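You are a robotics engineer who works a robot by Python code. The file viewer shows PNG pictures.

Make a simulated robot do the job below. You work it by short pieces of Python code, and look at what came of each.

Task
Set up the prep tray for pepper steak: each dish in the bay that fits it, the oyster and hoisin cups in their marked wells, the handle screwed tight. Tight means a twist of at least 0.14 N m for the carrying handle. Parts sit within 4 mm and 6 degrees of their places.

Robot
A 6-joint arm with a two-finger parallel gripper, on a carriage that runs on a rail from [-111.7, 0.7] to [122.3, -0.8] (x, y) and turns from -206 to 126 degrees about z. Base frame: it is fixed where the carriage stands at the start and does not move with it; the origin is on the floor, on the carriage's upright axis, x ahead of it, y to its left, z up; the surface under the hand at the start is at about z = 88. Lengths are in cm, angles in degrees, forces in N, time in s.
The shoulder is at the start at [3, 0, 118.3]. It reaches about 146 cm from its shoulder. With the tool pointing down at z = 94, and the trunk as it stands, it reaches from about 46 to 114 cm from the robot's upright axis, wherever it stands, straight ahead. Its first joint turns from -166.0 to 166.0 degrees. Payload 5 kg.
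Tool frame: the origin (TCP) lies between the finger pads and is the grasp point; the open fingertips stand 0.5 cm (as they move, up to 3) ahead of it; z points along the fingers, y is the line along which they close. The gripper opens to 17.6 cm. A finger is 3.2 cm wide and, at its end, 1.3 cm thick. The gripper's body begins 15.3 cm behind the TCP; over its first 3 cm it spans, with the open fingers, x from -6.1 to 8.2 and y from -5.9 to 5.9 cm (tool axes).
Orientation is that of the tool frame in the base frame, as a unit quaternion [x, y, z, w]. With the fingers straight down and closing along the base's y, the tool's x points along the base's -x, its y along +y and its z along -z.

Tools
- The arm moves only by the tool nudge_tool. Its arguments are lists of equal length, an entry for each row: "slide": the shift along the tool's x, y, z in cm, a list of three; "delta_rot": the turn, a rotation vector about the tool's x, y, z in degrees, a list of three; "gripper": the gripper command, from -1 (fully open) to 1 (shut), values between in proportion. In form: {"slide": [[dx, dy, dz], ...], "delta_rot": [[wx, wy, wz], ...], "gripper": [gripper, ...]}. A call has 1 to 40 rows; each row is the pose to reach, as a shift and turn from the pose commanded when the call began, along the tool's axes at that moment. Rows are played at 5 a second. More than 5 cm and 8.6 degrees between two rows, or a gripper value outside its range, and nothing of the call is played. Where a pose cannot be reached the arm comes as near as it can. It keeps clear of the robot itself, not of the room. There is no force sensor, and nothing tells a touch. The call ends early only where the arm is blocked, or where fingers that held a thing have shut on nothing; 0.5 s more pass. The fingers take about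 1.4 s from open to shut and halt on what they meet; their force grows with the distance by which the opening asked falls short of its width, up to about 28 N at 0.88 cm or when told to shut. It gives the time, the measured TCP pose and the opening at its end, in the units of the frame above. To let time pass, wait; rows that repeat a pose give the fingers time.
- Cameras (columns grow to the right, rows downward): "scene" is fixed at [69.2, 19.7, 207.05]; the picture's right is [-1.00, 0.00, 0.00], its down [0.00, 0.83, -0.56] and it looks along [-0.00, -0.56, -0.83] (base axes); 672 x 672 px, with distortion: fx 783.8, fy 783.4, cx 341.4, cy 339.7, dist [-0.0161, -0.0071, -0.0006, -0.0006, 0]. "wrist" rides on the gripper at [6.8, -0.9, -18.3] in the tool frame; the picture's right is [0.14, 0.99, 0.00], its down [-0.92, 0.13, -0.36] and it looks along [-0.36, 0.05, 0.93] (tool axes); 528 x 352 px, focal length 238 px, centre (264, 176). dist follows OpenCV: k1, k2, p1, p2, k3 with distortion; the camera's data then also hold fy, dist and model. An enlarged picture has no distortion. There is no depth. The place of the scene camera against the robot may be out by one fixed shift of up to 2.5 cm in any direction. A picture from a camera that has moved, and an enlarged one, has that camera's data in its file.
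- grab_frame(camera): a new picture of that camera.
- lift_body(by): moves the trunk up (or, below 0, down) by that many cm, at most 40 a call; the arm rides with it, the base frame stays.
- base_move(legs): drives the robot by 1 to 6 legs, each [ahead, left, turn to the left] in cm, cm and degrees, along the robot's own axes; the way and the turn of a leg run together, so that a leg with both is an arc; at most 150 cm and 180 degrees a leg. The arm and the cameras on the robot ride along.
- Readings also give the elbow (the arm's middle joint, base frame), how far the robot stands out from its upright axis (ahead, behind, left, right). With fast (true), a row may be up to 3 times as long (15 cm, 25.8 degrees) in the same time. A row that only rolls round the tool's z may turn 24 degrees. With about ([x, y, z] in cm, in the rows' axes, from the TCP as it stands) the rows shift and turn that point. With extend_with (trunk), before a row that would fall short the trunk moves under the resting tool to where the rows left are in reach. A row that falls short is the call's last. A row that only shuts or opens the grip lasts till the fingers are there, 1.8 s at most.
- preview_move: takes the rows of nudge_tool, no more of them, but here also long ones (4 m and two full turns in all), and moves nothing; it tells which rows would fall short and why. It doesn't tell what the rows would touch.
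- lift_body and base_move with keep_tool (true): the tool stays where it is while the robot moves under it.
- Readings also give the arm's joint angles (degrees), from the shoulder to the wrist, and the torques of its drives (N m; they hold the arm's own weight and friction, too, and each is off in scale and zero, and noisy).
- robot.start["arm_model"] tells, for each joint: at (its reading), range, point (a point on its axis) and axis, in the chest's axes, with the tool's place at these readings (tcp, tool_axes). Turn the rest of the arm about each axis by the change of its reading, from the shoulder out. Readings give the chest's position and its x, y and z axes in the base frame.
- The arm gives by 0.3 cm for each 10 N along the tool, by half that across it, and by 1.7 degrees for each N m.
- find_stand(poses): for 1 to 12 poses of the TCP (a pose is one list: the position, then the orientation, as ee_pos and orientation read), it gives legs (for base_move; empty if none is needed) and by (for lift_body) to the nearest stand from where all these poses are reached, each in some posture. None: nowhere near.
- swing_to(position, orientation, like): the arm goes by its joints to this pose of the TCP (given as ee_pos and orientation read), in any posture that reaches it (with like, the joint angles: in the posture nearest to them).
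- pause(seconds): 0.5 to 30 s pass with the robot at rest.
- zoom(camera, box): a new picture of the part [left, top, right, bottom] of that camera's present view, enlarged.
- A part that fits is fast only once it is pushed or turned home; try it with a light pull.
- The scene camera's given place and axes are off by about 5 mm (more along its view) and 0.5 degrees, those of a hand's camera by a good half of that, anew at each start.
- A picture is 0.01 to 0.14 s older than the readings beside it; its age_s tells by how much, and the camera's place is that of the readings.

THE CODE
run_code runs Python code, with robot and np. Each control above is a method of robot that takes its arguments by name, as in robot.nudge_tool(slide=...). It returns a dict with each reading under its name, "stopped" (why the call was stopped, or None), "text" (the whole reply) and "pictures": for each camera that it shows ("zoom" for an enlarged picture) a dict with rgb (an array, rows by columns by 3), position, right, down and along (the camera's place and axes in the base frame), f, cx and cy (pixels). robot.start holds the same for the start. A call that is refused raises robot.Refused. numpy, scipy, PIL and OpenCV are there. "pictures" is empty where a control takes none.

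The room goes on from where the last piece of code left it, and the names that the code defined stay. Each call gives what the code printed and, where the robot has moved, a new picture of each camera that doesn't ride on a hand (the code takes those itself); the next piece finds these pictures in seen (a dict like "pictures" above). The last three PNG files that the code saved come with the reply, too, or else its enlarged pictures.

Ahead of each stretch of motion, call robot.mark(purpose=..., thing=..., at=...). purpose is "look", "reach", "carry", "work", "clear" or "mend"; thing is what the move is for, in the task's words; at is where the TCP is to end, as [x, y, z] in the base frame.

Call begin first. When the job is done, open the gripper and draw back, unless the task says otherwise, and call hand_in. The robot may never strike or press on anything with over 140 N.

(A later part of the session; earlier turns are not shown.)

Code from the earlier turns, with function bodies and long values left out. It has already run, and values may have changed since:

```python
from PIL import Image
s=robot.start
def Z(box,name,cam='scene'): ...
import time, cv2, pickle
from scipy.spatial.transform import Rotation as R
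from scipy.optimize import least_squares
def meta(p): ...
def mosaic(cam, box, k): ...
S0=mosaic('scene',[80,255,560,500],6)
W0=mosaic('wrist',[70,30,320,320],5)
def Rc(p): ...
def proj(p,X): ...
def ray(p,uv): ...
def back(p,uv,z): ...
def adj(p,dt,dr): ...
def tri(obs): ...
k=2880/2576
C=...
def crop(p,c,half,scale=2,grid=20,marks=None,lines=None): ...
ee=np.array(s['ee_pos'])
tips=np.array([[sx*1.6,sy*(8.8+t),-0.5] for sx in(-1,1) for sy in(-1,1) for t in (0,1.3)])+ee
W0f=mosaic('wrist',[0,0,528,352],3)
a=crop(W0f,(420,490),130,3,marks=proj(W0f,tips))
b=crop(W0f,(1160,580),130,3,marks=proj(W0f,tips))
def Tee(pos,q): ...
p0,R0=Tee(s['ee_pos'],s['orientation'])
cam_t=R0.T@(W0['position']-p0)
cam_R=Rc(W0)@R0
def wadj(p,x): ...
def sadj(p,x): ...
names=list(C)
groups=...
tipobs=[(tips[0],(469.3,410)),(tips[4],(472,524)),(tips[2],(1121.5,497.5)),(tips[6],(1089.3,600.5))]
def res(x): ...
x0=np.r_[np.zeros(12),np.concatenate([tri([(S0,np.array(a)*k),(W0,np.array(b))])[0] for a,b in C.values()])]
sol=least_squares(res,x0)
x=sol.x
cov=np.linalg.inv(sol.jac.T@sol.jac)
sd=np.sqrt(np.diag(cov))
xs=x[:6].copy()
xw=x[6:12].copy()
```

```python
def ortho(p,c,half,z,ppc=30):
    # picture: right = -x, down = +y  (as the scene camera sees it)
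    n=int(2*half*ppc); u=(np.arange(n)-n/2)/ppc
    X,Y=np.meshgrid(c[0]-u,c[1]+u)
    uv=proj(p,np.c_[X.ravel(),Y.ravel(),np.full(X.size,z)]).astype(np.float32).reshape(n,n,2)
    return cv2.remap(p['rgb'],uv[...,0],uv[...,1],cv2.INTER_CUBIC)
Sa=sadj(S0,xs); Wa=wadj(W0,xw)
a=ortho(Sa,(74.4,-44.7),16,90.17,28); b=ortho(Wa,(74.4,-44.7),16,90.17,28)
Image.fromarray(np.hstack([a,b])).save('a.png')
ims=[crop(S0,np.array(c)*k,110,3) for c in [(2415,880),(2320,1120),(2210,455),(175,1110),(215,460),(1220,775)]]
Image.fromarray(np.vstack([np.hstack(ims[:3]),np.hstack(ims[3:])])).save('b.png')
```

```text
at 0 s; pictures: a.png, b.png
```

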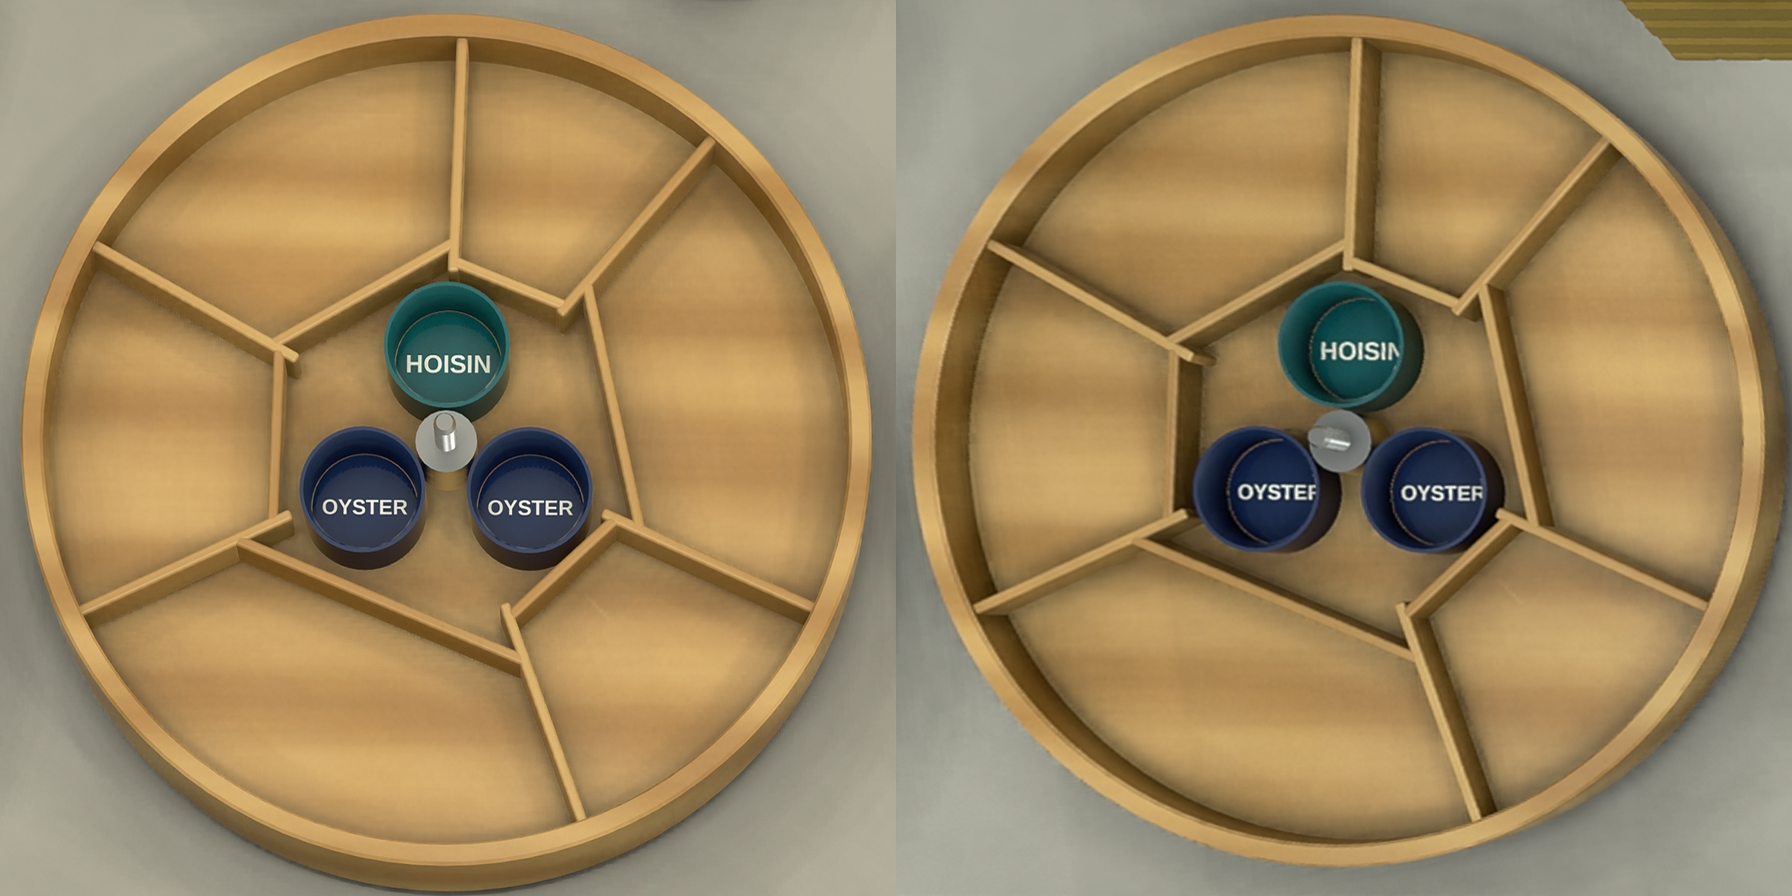

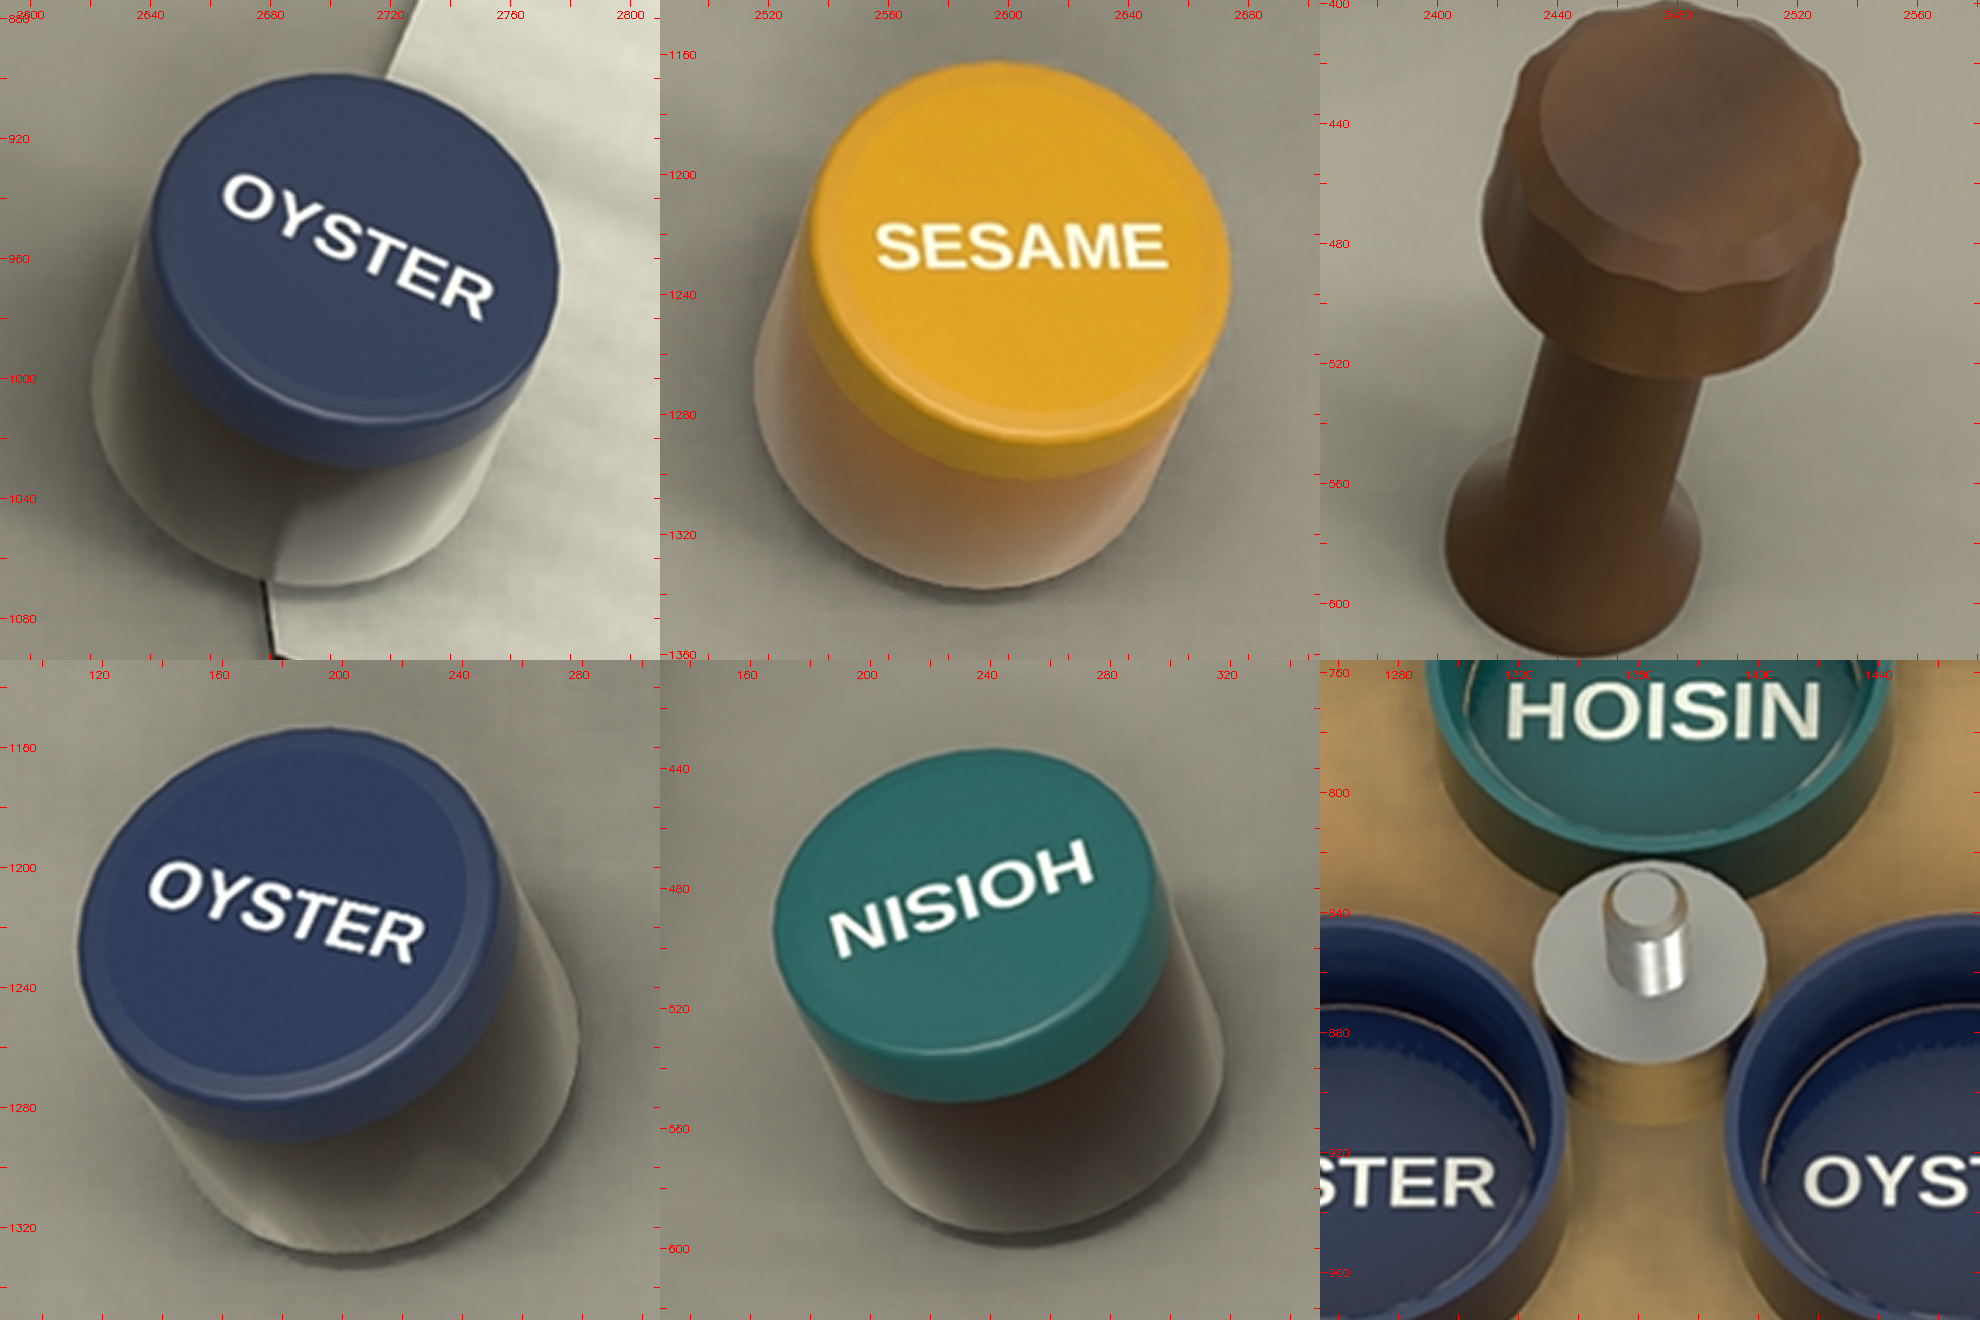

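```python
from scipy.ndimage import map_coordinates, gaussian_filter1d
def o2w(px,c=(74.4,-44.7),half=16,ppc=28):
    px=np.atleast_2d(px).astype(float); return np.c_[c[0]-(px[:,0]/ppc-half),c[1]+(px[:,1]/ppc-half)]
tc=o2w((446.5,441))[0]
dv=o2w([(462,40),(712,143),(812,608),(581,819),(82,610),(96,245)])-tc
ang=np.degrees(np.arctan2(dv[:,1],dv[:,0])); print(tc,ang,np.hypot(*dv.T))
ang=np.degrees(np.unwrap(np.radians(ang))); ang7=np.r_[ang,ang[0]-360]
mid=(ang7[:-1]+ang7[1:])/2; wid=-np.diff(ang7); print(mid,wid)
iw=o2w([(510,283),(612,403),(563,565),(381,600),(276,433),(364,291)])-tc
ain=np.array([iw[i]@[np.cos(np.radians(mid[i])),np.sin(np.radians(mid[i]))] for i in range(6)]); print(ain)
DC={'beef':[(1942,500),(2026,995),(1868,895),(1829,602)],'onion':[(2133,186),(1811,269),(1833,108),(1985,73)],'garlic':[(1398,126),(1637,132),(1559,293),(1450,289)],
'red':[(888,120),(1280,104),(1187,241),(978,246)],'carrot':[(373,287),(665,252),(599,424),(452,435)],'green':[(565,662),(487,1112),(340,999),(385,754)]}
KN={'beef':(1971,706),'onion':(1957,145),'garlic':(1513,159),'red':(1080,117),'carrot':(512,294),'green':(476,849)}
D={}
for n,c in DC.items():
    P=back(Sa,np.array(c)*k,91.5)[:,:2]; K=back(Sa,np.array(KN[n])*k,93.36)[0,:2]
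    mo=(P[0]+P[1])/2; mi=(P[2]+P[3])/2; e=P[1]-P[0]; u=np.array([e[1],-e[0]])/np.linalg.norm(e); u*=np.sign(u@(mo-mi))
    s1=P[0]-P[3]; s2=P[1]-P[2]
    D[n]=dict(K=K,yaw=np.degrees(np.arctan2(u[1],u[0])),mi=mi)
    print(n,'outer',np.linalg.norm(e).round(2),'inner',np.linalg.norm(P[2]-P[3]).round(2),'angle',np.degrees(np.arccos(s1@s2/np.linalg.norm(s1)/np.linalg.norm(s2))).round(1),'yaw',D[n]['yaw'].round(1),'K',K.round(2),'K from inner',((K-mi)@u).round(2),np.cross(u,K-mi).round(2))
```

```text
[ 74.45357143 -44.95      ] [ -92.21357279 -131.69910876  155.44394364  109.58658116   24.874742
  -29.21397035] [14.33212328 14.25417277 14.3516003  14.32914158 14.34902267 14.3421319 ]
[-111.95634077 -168.12758256 -227.4847376  -292.76933842 -362.16961418
 -420.71377157] [39.48553597 72.8569476  45.85736248 84.71183916 54.08871235 62.99960244]
[6.08152699 6.06348232 6.07604313 6.14139811 6.09573705 6.11374248]
beef outer 17.99 inner 10.63 angle 81.9 yaw -176.2 K [ 50.99 -45.15] K from inner 3.7 0.06
onion outer 11.79 inner 5.63 angle 52.5 yaw 107.1 K [ 49.72 -67.29] K from inner 4.06 -0.03
garlic outer 8.3 inner 3.68 angle 36.5 yaw -92.2 K [ 64.85 -66.78] K from inner 4.2 -0.17
red outer 13.65 inner 7.12 angle 59.4 yaw -87.4 K [ 79.64 -68.7 ] K from inner 4.01 -0.06
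carrot outer 9.86 inner 4.83 angle 41.4 yaw -81.7 K [ 98.24 -61.31] K from inner 4.23 -0.01
green outer 15.66 inner 8.55 angle 69.8 yaw 177.7 K [ 96.92 -40.36] K from inner 3.86 0.0
at 0 s; pictures: none, as the robot has not moved
```

```python
def u2(a): a=np.radians(a); return np.stack([np.cos(a),np.sin(a)],-1)
def rot2(a): a=np.radians(a); return np.array([[np.cos(a),-np.sin(a)],[np.sin(a),np.cos(a)]])
def z3(P,z): P=np.atleast_2d(P); return np.c_[P,np.full(len(P),z)]
def search(p,X,T,kind,wcm):
    uv=proj(p,X); t=proj(p,X+0.01*T)-uv; t/=np.linalg.norm(t,axis=1)[:,None]; n=np.c_[t[:,1],-t[:,0]]
    dep=((X-p['position'])@Rc(p)[2]); ppc=p['f']/dep
    ss=np.linspace(-wcm-0.1,wcm+0.1,int((2*wcm+0.2)/0.01)+1)
    if 'flt' not in p['cache']: p['cache']['flt']=p['rgb'].astype(np.float32)
    im=p['cache']['flt']; pr=0
    for o in (-0.08,-0.04,0,0.04,0.08):
        G=uv[:,None,:]+(n[:,None,:]*ss[None,:,None]+t[:,None,:]*o)*ppc[:,None,None]
        pr=pr+cv2.remap(im,G[...,0].astype(np.float32),G[...,1].astype(np.float32),cv2.INTER_LINEAR)/5
    if kind=='ridge':
        g=pr.min(2); sc=-gaussian_filter1d(g,5,axis=1,order=2)*25; sc=sc*(g>0.85*g.max(1)[:,None])*(g>150); thr=3
    elif kind=='lridge':
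        g=pr.mean(2); sc=-gaussian_filter1d(g,5,axis=1,order=2)*25; thr=1.5
    else:
        sc=np.linalg.norm(gaussian_filter1d(pr,2.5,axis=1,order=1),axis=2)*2.5; thr=4
    sc[:,:10]=0; sc[:,-10:]=0
    i=sc.argmax(1); ok=(sc.max(1)>thr)&(i>10)&(i<len(ss)-11)&(dep>1)
    h,w=im.shape[:2]; ok&=(uv[:,0]>8)&(uv[:,0]<w-8)&(uv[:,1]>8)&(uv[:,1]<h-8)
    return uv+n*(ss[i]*ppc)[:,None],n,ok,ppc
for p in (S0,W0,W0f): p['cache']={}
def circ(c,r,z,a):
    return z3(np.array(c[:2])+r*u2(a),z), z3(u2(a+90),0)
BAY={'garlic':0,'green':1,'carrot':2,'beef':3,'onion':4,'red':5}
def dish_local(w,a,g,Rr,m=0.7,n=14):
    # rim centre line; origin at tray centre, x on bisector
    h=np.radians(w/2); P=[];T=[]
    yi=a*np.tan(h)-g/np.cos(h)
    P.append(np.c_[np.full(n,a),np.linspace(-yi+m,yi-m,n)]);T.append(np.tile([0,1.],(n,1)))
    for sg in(1,-1):
        d=np.array([np.cos(h),sg*np.sin(h)]); nn=np.array([np.sin(h),-sg*np.cos(h)])
        t0=np.array([a,sg*yi])@d; t1=np.sqrt(Rr**2-g**2)
        P.append(nn*g+np.linspace(t0+m,t1-m,n)[:,None]*d);T.append(np.tile(d,(n,1)))
    am=np.degrees(h-np.arcsin(g/Rr)-m/Rr); A=np.linspace(-am,am,2*n)
    P.append(Rr*u2(A));T.append(u2(A+90))
    return np.vstack(P),np.vstack(T)
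def dish_curve(pose,w,shape,z,**kw):
    # pose: x,y of the point at 10 cm on the bisector, yaw
    P,T=dish_local(w,*shape,**kw); Rm=rot2(pose[2])
    return z3((P-[10,0])@Rm.T+pose[:2],z),z3(T@Rm.T,0)
def fit(model,x0,views,wins=(0.4,0.25,0.15,0.12),prior=None,sig=0.03,verbose=False):
    # model(x) -> list of (view, X, T, kind)
    x=np.array(x0,float)
    for w in wins:
        ob=[search(p,X,T,kd,w) for p,X,T,kd in model(x)]
        def rs(x):
            r=[(((proj(p,X)-o[0])*o[1]).sum(1)/o[3]/sig)[o[2]] for (p,X,T,kd),o in zip(model(x),ob)]
            r=np.concatenate(r); r=np.sign(r)*np.sqrt(np.log1p(r**2))
            return np.r_[r,prior(x)] if prior else r
        so=least_squares(rs,x); x=so.x
    r=np.concatenate([(((proj(p,X)-o[0])*o[1]).sum(1)/o[3])[o[2]] for (p,X,T,kd),o in zip(model(x),ob)])
    return x,dict(n=len(r),med=float(np.median(abs(r)).round(4)),inl=float((abs(r)<0.05).mean().round(2)),so=so)
Sa=sadj(S0,xs); Wa=wadj(W0,xw)
for n in D:
    w=wid[BAY[n]]; d=D[n]
    x0=np.r_[d['mi']+u2(d['yaw'])*(10-6.6),d['yaw'],w,6.6,0.45,14.0]
    def mod(x): return [(Sa,*dish_curve(x[:3],x[3],x[4:7],91.5),'ridge')]
    x,inf=fit(mod,x0,None,wins=(0.5,0.3,0.2,0.12),prior=lambda x:[(x[6]-14.0)/0.01])
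    d['x']=x; print(n,x.round(2),w.round(1),inf['n'],inf['med'],inf['inl'])
```

```text
beef [  51.04  -45.06 -176.45   84.95    6.42    0.36   14.  ] 84.7 70 0.0014 1.0
onion [ 49.83 -67.69 106.77  53.78   6.34   0.35  14.  ] 54.1 70 0.0091 0.9
garlic [ 64.9  -66.12 -94.77  39.02   6.35   0.39  14.  ] 39.5 70 0.0005 1.0
red [ 79.63 -68.29 -88.23  62.94   6.36   0.35  14.  ] 63.0 70 0.0001 1.0
carrot [ 98.19 -60.71 -82.78  46.     6.37   0.39  14.  ] 45.9 70 0.0008 1.0
green [ 97.17 -40.35 177.94  73.08   6.42   0.37  14.  ] 72.9 70 0.001 1.0
at 0 s; pictures: none, as the robot has not moved
```

```python
wl=o2w([(446.5,343),(362,489),(529,489)])-tc
print(np.hypot(*wl.T),np.degrees(np.arctan2(wl[:,1],wl[:,0])))
# tray params: cx,cy,z, Ri,Ro, 6 angles, ain, half thickness, well radius pos, well angle, well outer r, well z, rim dz
T0=np.r_[tc,90.17,14.36,15.16,ang,6.09,0.15,3.47,-90,2.22,90.2,0.0]
def tray_curves(t,p,N=1):
    c=t[:2]; z=t[2]; out=[]; cp=p['position'][:2]
    A=np.arange(0,360,5.); 
    for r,sg in((t[3],-1),(t[4],1)):
        X,T=circ(c,r,z+t[17],A); out.append((X,T,sg*u2(A)))
    a7=np.r_[t[5:11],t[5]-360]
    for i in range(6):
        d=u2(a7[i]); nn=u2(a7[i]+90); L=np.linspace(8.8,13.8,10)
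        for sg in(1,-1): out.append((z3(c+L[:,None]*d+sg*t[12]*nn,z),z3(np.tile(d,(10,1)),0),np.tile(sg*nn,(10,1))))
        m=(a7[i]+a7[i+1])/2; h=np.radians(wid[i]/2); d=u2(m+90); nn=u2(m); L=np.linspace(-1,1,8)*(6.1*np.tan(h)-0.7)
        for sg in(1,-1): out.append((z3(c+L[:,None]*d+(t[11]+sg*t[12])*nn,z),z3(np.tile(d,(8,1)),0),np.tile(sg*nn,(8,1))))
    A=np.arange(0,360,10.)
    for j in range(3):
        X,T=circ(c+t[13]*u2(t[14]+120*j),t[15],t[16],A); out.append((X,T,u2(A)))
    return [np.vstack(q) for q in zip(*out)]
def facing(p,X,Nn):
    v=X[:,:2]-p['position'][:2]; return (v*Nn).sum(1)/(p['position'][2]-X[:,2])
def draw(p,pts,col=(255,0,255),im=None,r=1):
    im=p['rgb'].copy() if im is None else im
    for u in proj(p,pts):
        if abs(u).max()<1e4: cv2.circle(im,tuple((u*16).round().astype(int).tolist()),r*16,col,-1,cv2.LINE_AA,4)
    return im
def mod(t):
    o=[]
    for p in (Sa,Wa):
        X,T,Nn=tray_curves(t,p); o.append((p,X,T,'edge'))
    return o
TR,inf=fit(mod,T0,None,wins=(0.12,0.1,0.08)); print(TR.round(2),inf['n'],inf['med'],inf['inl'])
im=draw(Sa,tray_curves(TR,Sa)[0])
for n,d in D.items():
    x=d['x']; draw(Sa,dish_curve(x[:3],x[3],x[4:7],91.5)[0],im=im)
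    draw(Sa,dish_curve(x[:3],x[3],x[4:7]+[-.09,-.09,.09],87.9)[0],im=im,col=(0,0,255))
Image.fromarray(im[380:1420,800:1950]).save('a.png'); Image.fromarray(im[40:640,900:2500]).save('b.png')
```

```text
[3.5        3.47076897 3.40884391] [-90.          29.59862564 149.80837704]
[ 7.4480e+01 -4.4930e+01  9.0180e+01  1.4400e+01  1.5170e+01 -9.2230e+01
 -1.3128e+02 -2.0437e+02 -2.5029e+02 -3.3534e+02 -3.8931e+02  6.0900e+00
  1.7000e-01  3.4500e+00 -9.0310e+01  2.2500e+00  9.0240e+01  1.3000e-01] 915 0.0193 0.96
at 0 s; pictures: a.png, b.png
```

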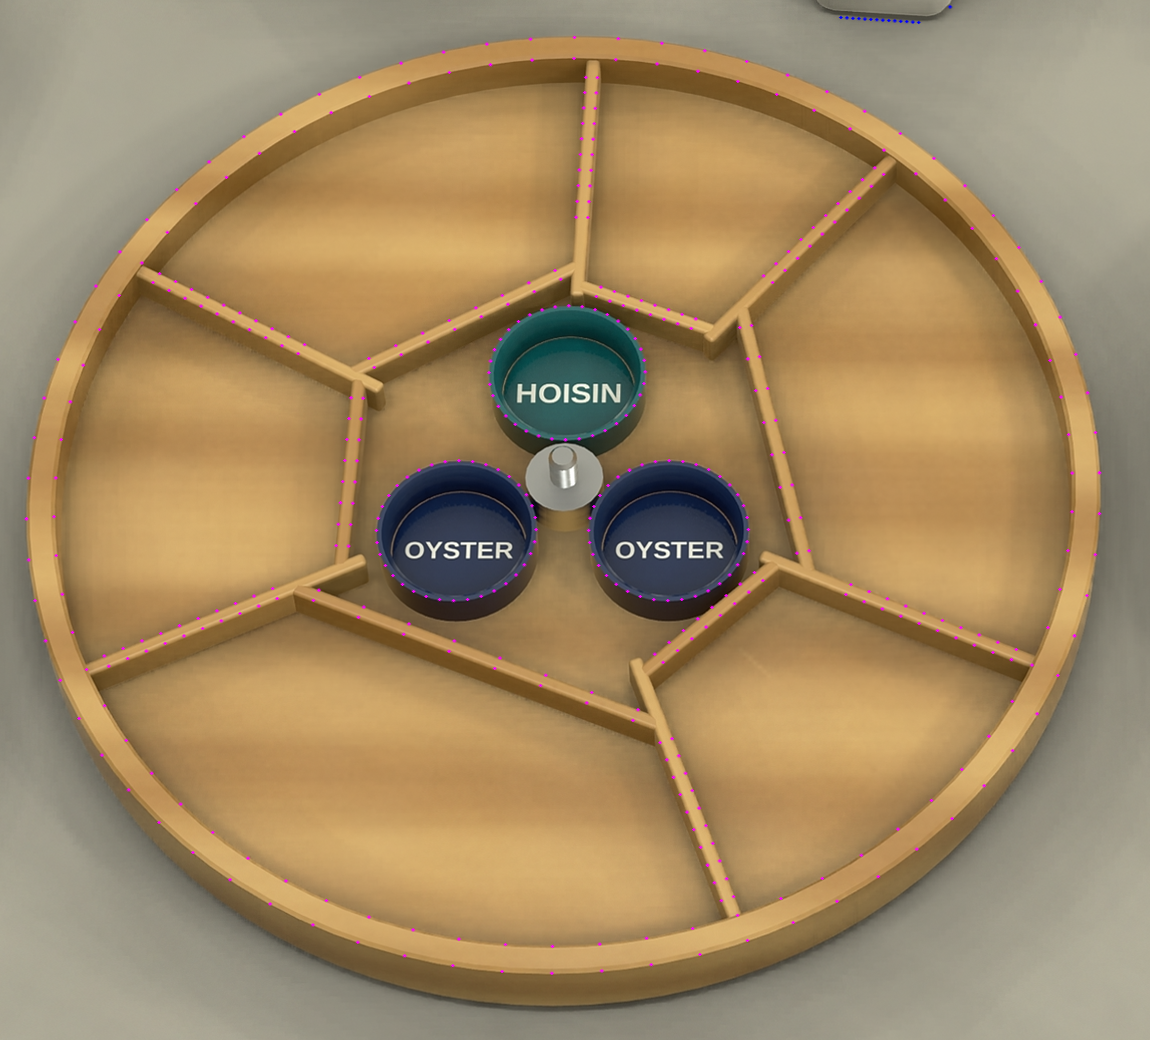

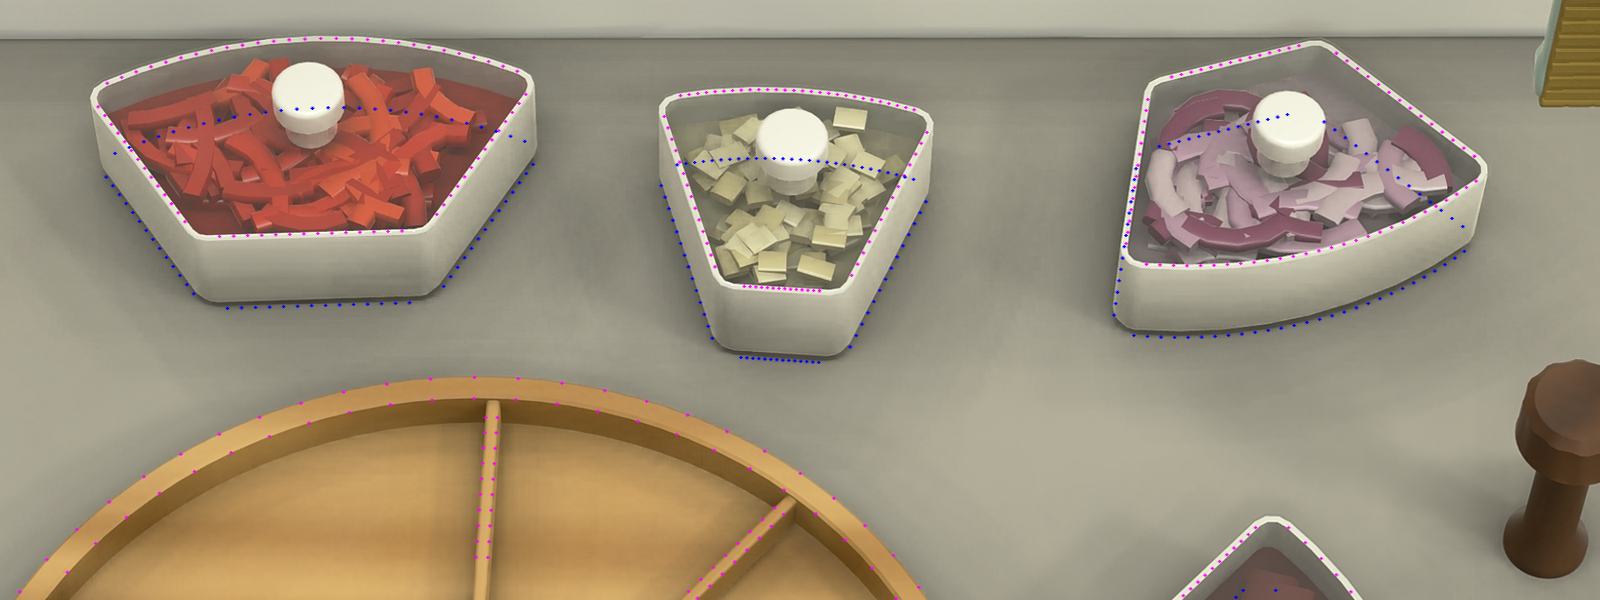

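```python
np.set_printoptions(suppress=True,linewidth=160)
print(back(Sa,[(400,79),(2400,76)],87.9), back(Wa,[(10,5),(78,565),(174,1320)],87.9))
for n,c in {'hoisin':(208,434),'oyL':(164,1088),'soy':(135,875),'oyR':(2421,855)}.items(): print(n,back(Sa,np.array(c)*k,91.45))
G0=mosaic('scene',[450,50,672,410],3); Image.fromarray(G0['rgb']).save('a.png')
Image.fromarray(W0f['rgb']).save('b.png')
L0=mosaic('scene',[0,170,160,500],3); Image.fromarray(L0['rgb']).save('c.png')
```

```text
[[106.42567535 -75.37100503  87.9       ]
 [ 41.6951136  -75.07087544  87.9       ]] [[ 36.20100397 -74.90377613  87.9       ]
 [ 58.08328605 -75.15470708  87.9       ]
 [103.08922976 -75.42355684  87.9       ]]
hoisin [[108.1477712  -57.03478832  91.45      ]]
oyL [[105.7766261  -33.33483215  91.45      ]]
soy [[107.83742189 -40.54889266  91.45      ]]
oyR [[ 37.22482823 -40.8610712   91.45      ]]
at 0 s; pictures: a.png, b.png, c.png
```

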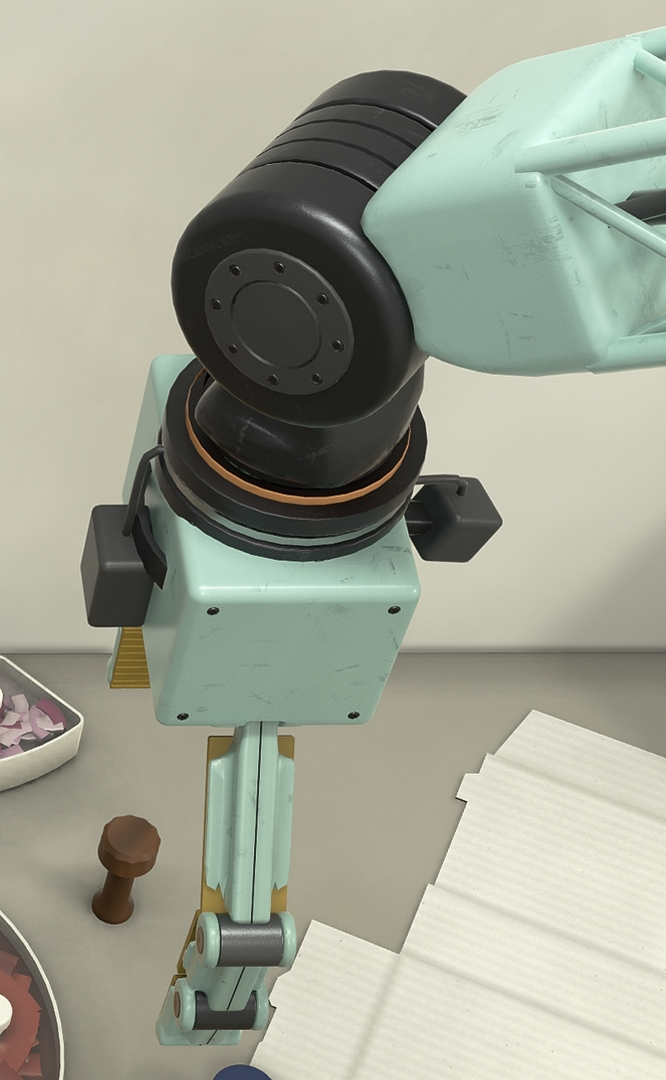

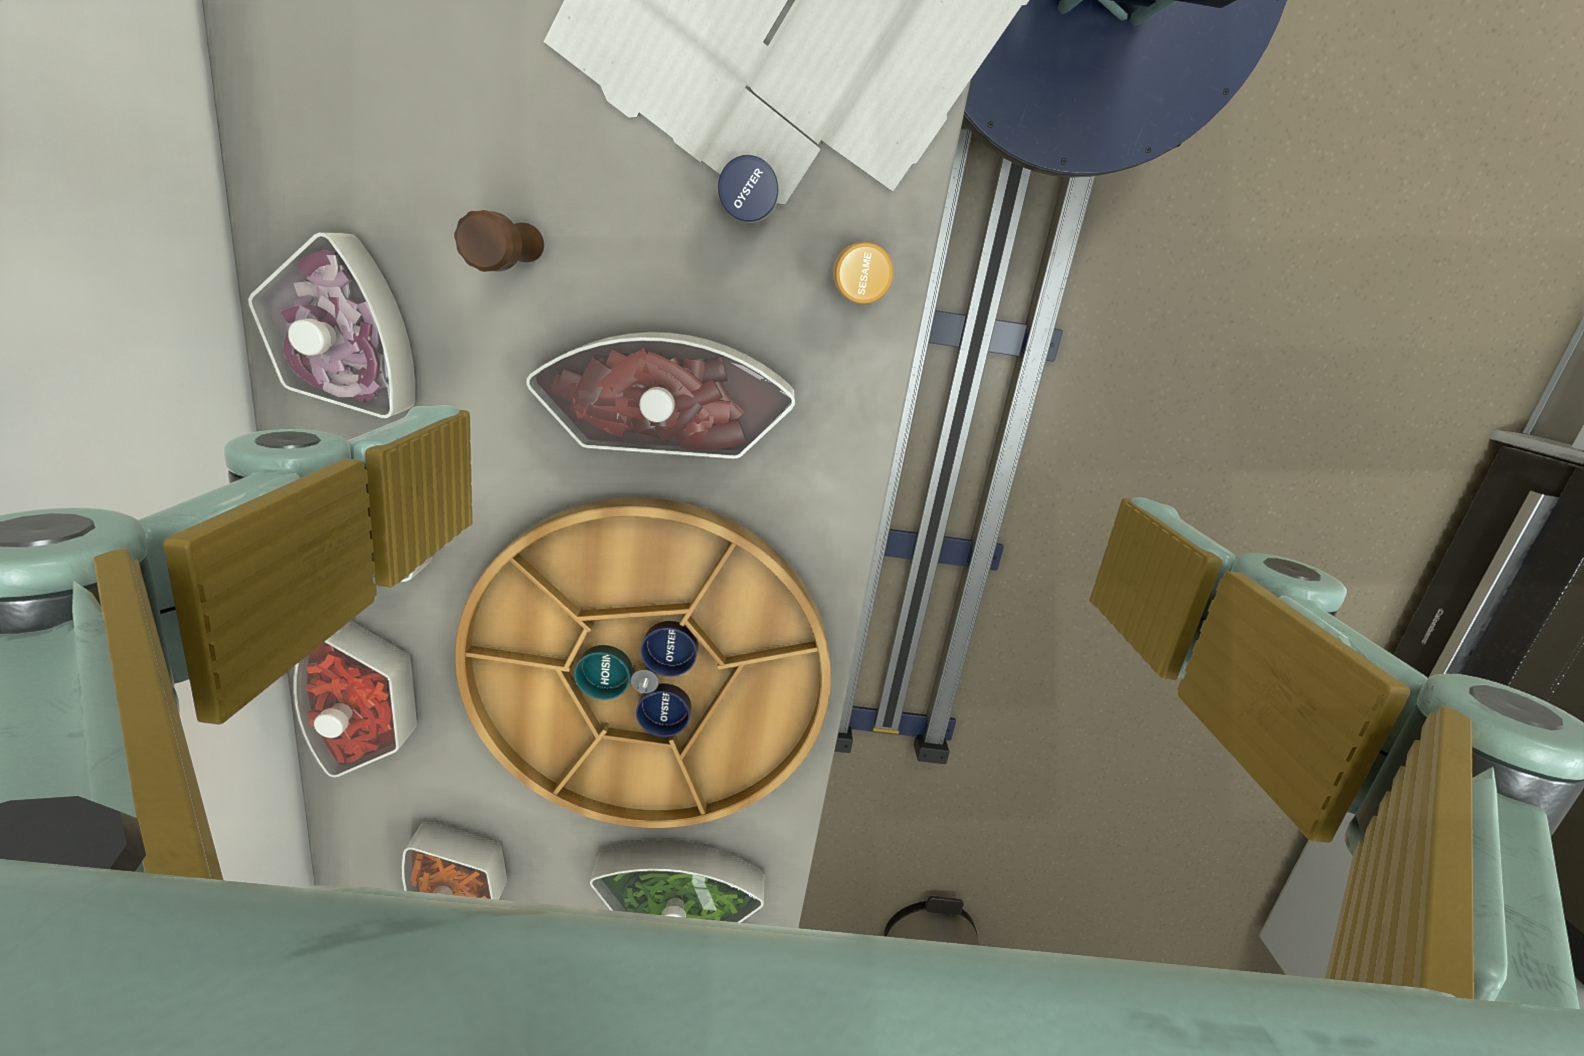

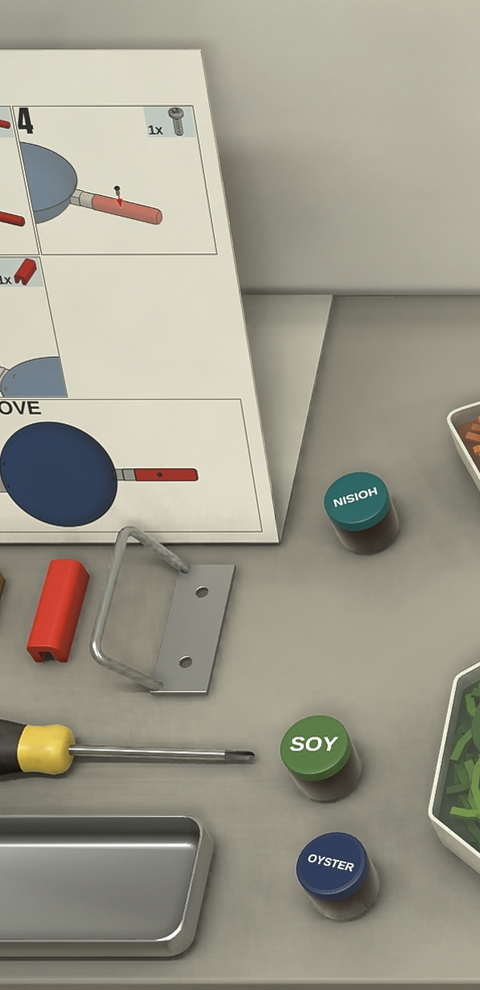

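```python
def search(p,X,T,kind,wcm):
    uv=proj(p,X); t=proj(p,X+0.01*T)-uv; t/=np.linalg.norm(t,axis=1)[:,None]; n=np.c_[t[:,1],-t[:,0]]  # inward for CCW
    dep=((X-p['position'])@Rc(p)[2]); ppc=p['f']/dep
    ss=np.linspace(-wcm-0.1,wcm+0.1,int(round((2*wcm+0.2)/0.01))+1)
    if 'flt' not in p['cache']: p['cache']['flt']=p['rgb'].astype(np.float32)
    im=p['cache']['flt']; pr=0
    for o in (-0.06,-0.03,0,0.03,0.06):
        G=uv[:,None,:]+(n[:,None,:]*ss[None,:,None]+t[:,None,:]*o)*ppc[:,None,None]
        pr=pr+cv2.remap(im,G[...,0].astype(np.float32),G[...,1].astype(np.float32),cv2.INTER_LINEAR)/5
    if kind in('wout','win'):   # white on the outer / inner side
        g=pr.min(2); sc=gaussian_filter1d(g,2,axis=1,order=1)*2.5*(-1 if kind=='wout' else 1)
        sc=sc*(np.roll(g,7 if kind=='wout' else -7,axis=1)>165); thr=6
    else:
        sc=np.linalg.norm(gaussian_filter1d(pr,2.5,axis=1,order=1),axis=2)*2.5; thr=4
    s2=sc.copy(); s2[:,:10]=0; s2[:,-10:]=0
    i=s2.argmax(1).clip(1,len(ss)-2); ok=(s2.max(1)>thr)&(i>10)&(i<len(ss)-11)&(dep>1)
    a,b,c=[sc[np.arange(len(i)),i+j] for j in(-1,0,1)]; den=a-2*b+c; off=np.where(den<-1e-9,0.5*(a-c)/np.minimum(den,-1e-9),0).clip(-1,1)*0.01
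    h,w=im.shape[:2]; ok&=(uv[:,0]>8)&(uv[:,0]<w-8)&(uv[:,1]>8)&(uv[:,1]<h-8)
    if 'mask' in p['cache']: ok&=p['cache']['mask'][uv[:,1].clip(0,h-1).astype(int),uv[:,0].clip(0,w-1).astype(int)]==0
    return uv+n*((ss[i]+off)*ppc)[:,None],n,ok,ppc
def dish_local(w,a,g,Rr,m=0.6,n=14):
    h=np.radians(w/2); P=[];T=[]
    yi=a*np.tan(h)-g/np.cos(h)
    P.append(np.c_[np.full(n,a),np.linspace(-yi+m,yi-m,n)]);T.append(np.tile([0,-1.],(n,1)))
    for sg in(1,-1):
        d=np.array([np.cos(h),sg*np.sin(h)]); nn=np.array([np.sin(h),-sg*np.cos(h)])
        t0=np.array([a,sg*yi])@d; t1=np.sqrt(Rr**2-g**2)
        P.append(nn*g+np.linspace(t0+m,t1-m,n)[:,None]*d);T.append(np.tile(-sg*d,(n,1)))
    am=np.degrees(h-np.arcsin(g/Rr)-m/Rr); A=np.linspace(-am,am,2*n)
    P.append(Rr*u2(A));T.append(u2(A+90))
    return np.vstack(P),np.vstack(T)
DN=list(D)
def baywid(t): a7=np.r_[t[5:11],t[5]-360]; return -np.diff(a7),(a7[:-1]+a7[1:])/2
# global params: xs6, xw6, tray18, dishes 18, shape(a,g,R)3, zrim
def unpack(x): return x[:6],x[6:12],x[12:30],x[30:48].reshape(6,3),x[48:51],x[51]
def gmod(x):
    a,b,t,dp,sh,zr=unpack(x); o=[]; w_=baywid(t)[0]
    for p in (sadj(S0,a),wadj(W0,b)):
        X,T,Nn=tray_curves(t,p); o.append((p,X,T,'edge'))
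        for n,q in zip(DN,dp):
            if p['cam']=='wrist' and n=='garlic': continue
            o.append((p,*dish_curve(q,w_[BAY[n]],sh,zr),'wout'))
    return o
def gprior(x):
    a,b,t,dp,sh,zr=unpack(x); Sx=sadj(S0,a); Wf=wadj(W0f,b)
    r=[a[:3]/1.3,a[3:6]/0.5,b[:3]/0.3,b[3:]/0.3,[((sh[0]-t[11]-t[12])-(t[3]-sh[2]))/0.005]]
    for X,uv in tipobs: r.append((proj(Wf,X)[0]-uv)/2)
    r.append((proj(Sx,tips[4])[0]-(2438,146))/4)
    return np.concatenate(r)
gx=np.r_[xs,xw,TR,np.concatenate([np.r_[D[n]['x'][:2]-0.12*u2(D[n]['x'][2]),D[n]['x'][2]] for n in DN]),6.58,0.5,14.05,91.5]
gx,inf=fit(gmod,gx,None,wins=(0.15,0.1),prior=gprior)
xs,xw,TR,DP,SH,ZR=unpack(gx); print(xs.round(2),xw.round(2),TR.round(2),DP.round(2),SH.round(3),ZR,inf['n'],inf['med'],inf['inl'],sep='\n')
print(baywid(TR))
Sa=sadj(S0,xs); Wa=wadj(W0,xw)
def Rt(psi,tilt=0): return R.from_euler('z',psi-180,degrees=True)*R.from_quat([0,1,0,0])*R.from_euler('y',-tilt,degrees=True)
poses=[[108.1,-57,93,*Rt(135).as_quat()],[108.1,-57,102,*Rt(135).as_quat()],[37.2,-40.7,93,*Rt(180).as_quat()],[37.2,-40.7,102,*Rt(180).as_quat()],[98.2,-61.3,95,*Rt(200).as_quat()]]
print(robot.find_stand(poses=[list(map(float,p)) for p in poses]))
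```

```text
[-0.74  1.37 -1.03 -0.17 -0.21 -0.18]
[-0.3  -0.12  0.09 -0.47  0.1   0.08]
[  74.36  -44.79   90.38   14.33   15.1   -92.29 -131.34 -204.34 -250.34 -335.32 -389.32    6.06    0.17    3.43  -90.33    2.24   90.44    0.13]
[[  51.11  -44.95 -176.45]
 [  49.85  -67.55  106.66]
 [  64.82  -65.79  -94.78]
 [  79.47  -67.95  -88.23]
 [  97.96  -60.45  -82.74]
 [  97.06  -40.3   177.74]]
[ 6.57   0.505 13.998]
91.61900042289352
1628
0.0046
0.98
(array([39.05635337, 72.99794991, 45.99870878, 84.98196748, 53.99415348, 62.97086698]), array([-111.81595263, -167.84310427, -227.34143362, -292.83177175, -362.31983222, -420.80234245]))
{'stopped': None, 'text': 'legs: [[38.12, -0.24, 0.0]]\nby: -10.0', 'legs': [[38.12, -0.24, 0.0]], 'by': -10.0, 'pictures': {}}
at 0 s; pictures: scene
```

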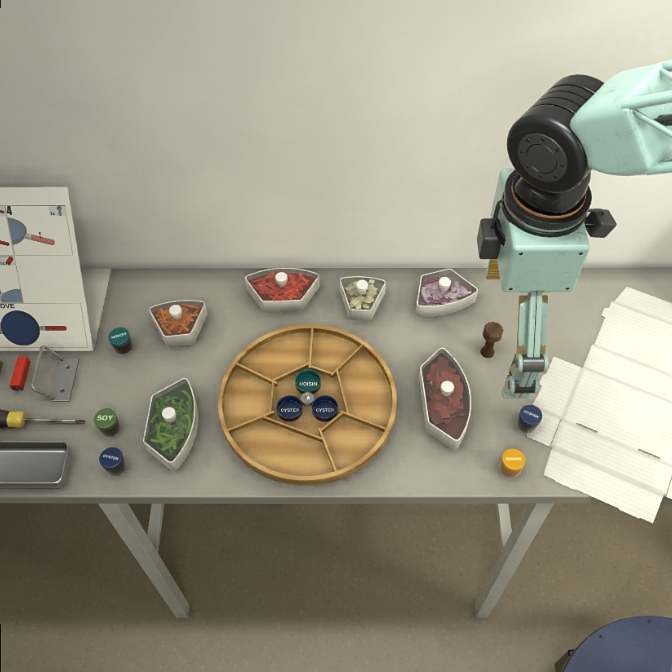

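```python
LOG=[]
def show(r): print({k:r.get(k) for k in('stopped','time_s','ee_pos','orientation','opening','joint angles','joint torques')})
robot.mark(purpose='reach',thing='green pepper dish',at=[96.8,-40.3,95.0])
r=robot.base_move(legs=[[15,-0.1,0]]); print(r['text']); last=r
def wpic(box=(0,0,528,320),k=3):
    p=mosaic('wrist',list(box),k); p['cache']={}; p['ee']=(np.array(last['ee_pos']),np.array(last['orientation'])); p['open']=last['opening']; return p
def spic(box,k=6):
    p=mosaic('scene',list(box),k); p['cache']={}; return p
W1=wpic((40,0,340,310),4); Image.fromarray(W1['rgb']).save('a.png')
p1,R1=Tee(*W1['ee']); print(R1.T@(W1['position']-p1), Rc(W1)@R1)
```

```text
time_s: 1.7
ee_pos: [61.83, -36.76, 122.16]
orientation: [0.001, 1.0, 0.0, 0.0]
opening: 17.59
joint angles: [39.7, 11.6, 0.0, 116.7, 0.0, 51.7, -39.7]
joint torques: [-2.86, -39.93, 1.26, -18.62, -0.19, 0.13, -0.43]
elbow: [31.53, -11.28, 181.22]
trunk travel left (down, up): [-15.0, 20.0]
robot x, y, heading: [14.89, -0.15, -0.1]
stands out: [130.4, 149.8, 35.4, 48.6]
chest position: [15.01, -0.05, 118.21]
chest axes: [[1.0, -0.0016, 0.0], [0.0016, 1.0, 0.0001], [0.0, -0.0001, 1.0]]
[  6.77810644  -0.95355811 -18.03      ] [[ 0.13800228  0.9904319   0.00011297]
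 [-0.92361024  0.12873283 -0.36107061]
 [-0.35763039  0.04972423  0.93253847]]
at 2 s; pictures: scene, a.png
```

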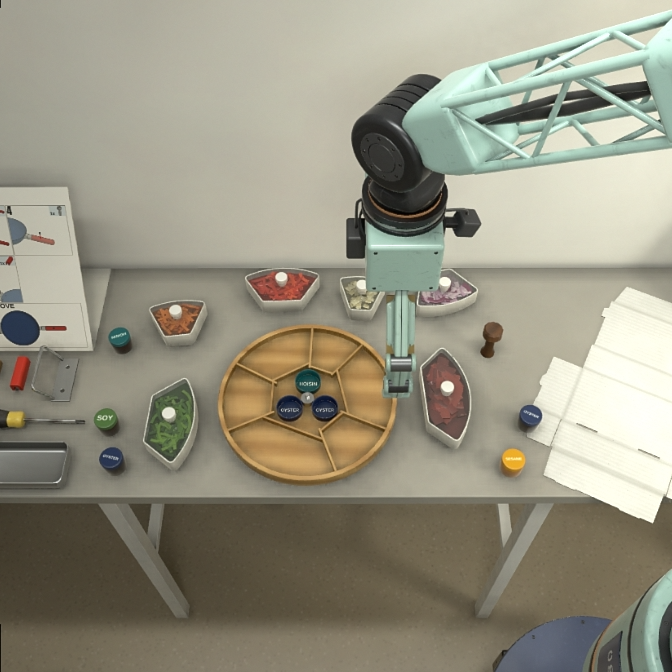

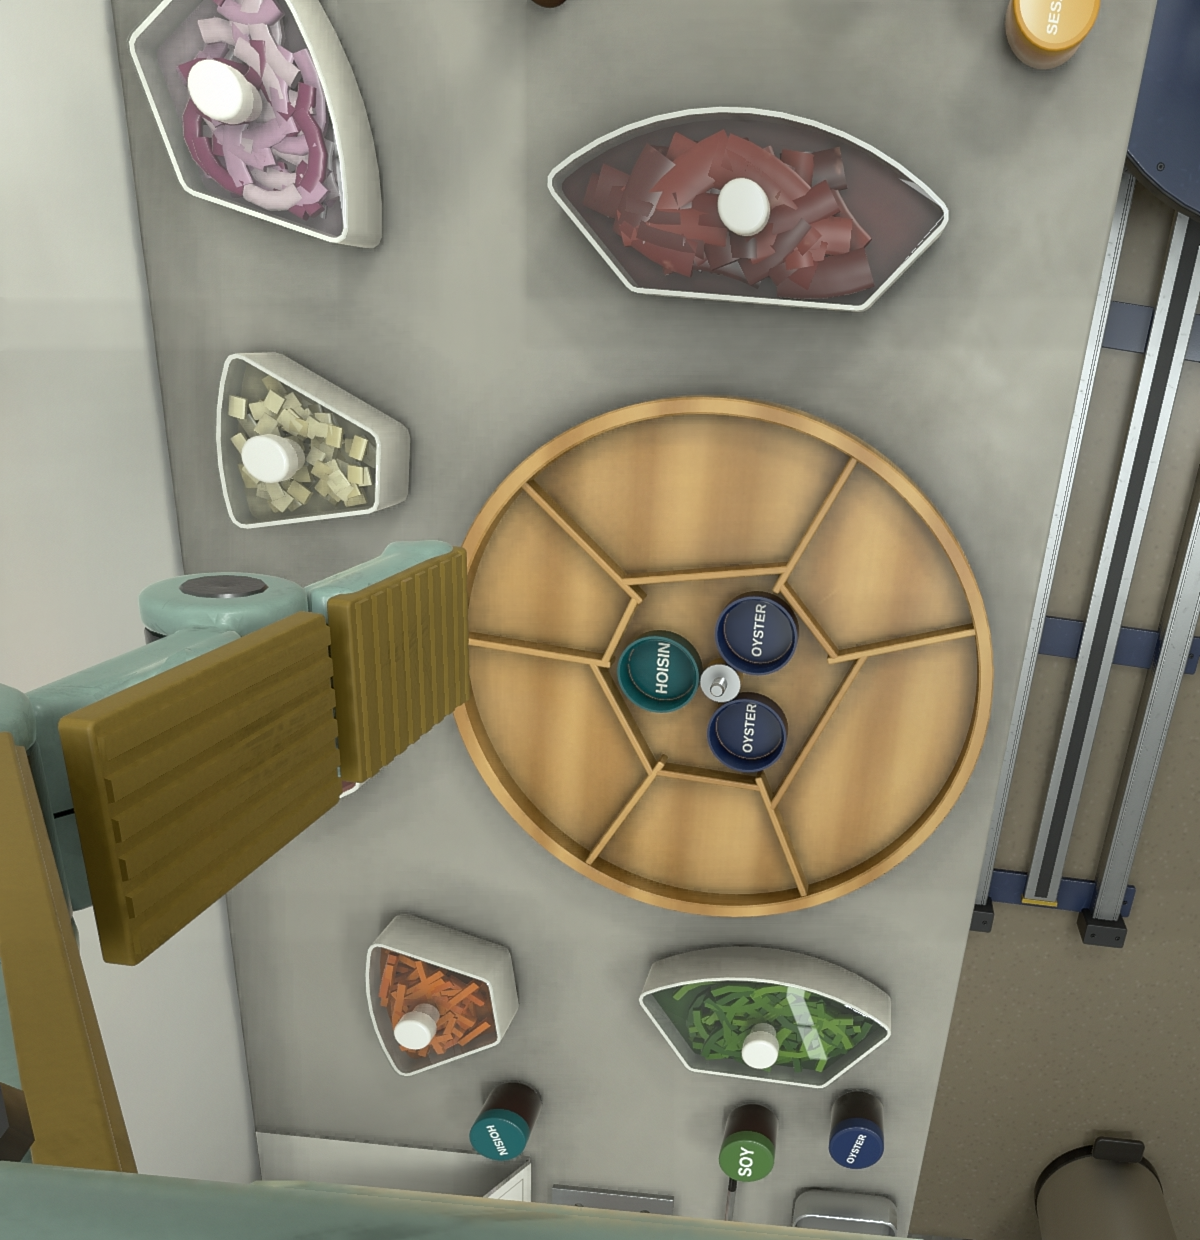

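```python
DPd={n:DP[i].copy() for i,n in enumerate(DN)}; DZ={n:ZR for n in DN}
WID,MID=baywid(TR)
def static_curves(p,skip=()):
    X,T,Nn=tray_curves(TR,p); o=[(p,X,T,'edge')]
    for n in DN:
        if n not in skip: o.append((p,*dish_curve(DPd[n],WID[BAY[n]],SH,DZ[n]),'wout'))
    return o
def locate(p,skip=(),p0=None,wins=(0.4,0.25,0.15,0.1)):
    p0=wadj(p,xw) if p0 is None else p0
    x,inf=fit(lambda x:static_curves(adj(p0,x[:3],x[3:]),skip),np.zeros(6),None,wins=wins,prior=lambda x:x/0.4)
    sd=np.sqrt(np.diag(np.linalg.inv(inf['so'].jac.T@inf['so'].jac)))
    print('locate',x.round(2),sd.round(2),inf['n'],inf['med'],inf['inl'])
    return adj(p0,x[:3],x[3:])
W0m=locate(W0,['garlic']); W1m=locate(W1,['red'])
print(W0['position'],W1['position'],W1['position']-W0['position'],W1m['position']-W0m['position'])
print(np.degrees(R.from_matrix(Rc(W1).T@Rc(W0)).as_rotvec()),np.degrees(R.from_matrix(Rc(W1m).T@Rc(W0m)).as_rotvec()))
```

```text
locate [ 0. -0.  0.  0.  0.  0.] [0.01 0.02 0.01 0.02 0.01 0.01] 744 0.0061 0.98
locate [-0.02 -0.11  0.04 -0.07 -0.01  0.12] [0.01 0.02 0.01 0.02 0.01 0.01] 754 0.0076 0.97
[ 40.2  -37.64 140.24] [ 55.05 -37.7  140.19] [14.85 -0.06 -0.05] [14.82880867 -0.17351033 -0.01120777]
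[ 0.0792754   0.04805719 -0.20639941] [ 0.00304861  0.0409386  -0.08310352]
at 2 s; pictures: none, as the robot has not moved
```

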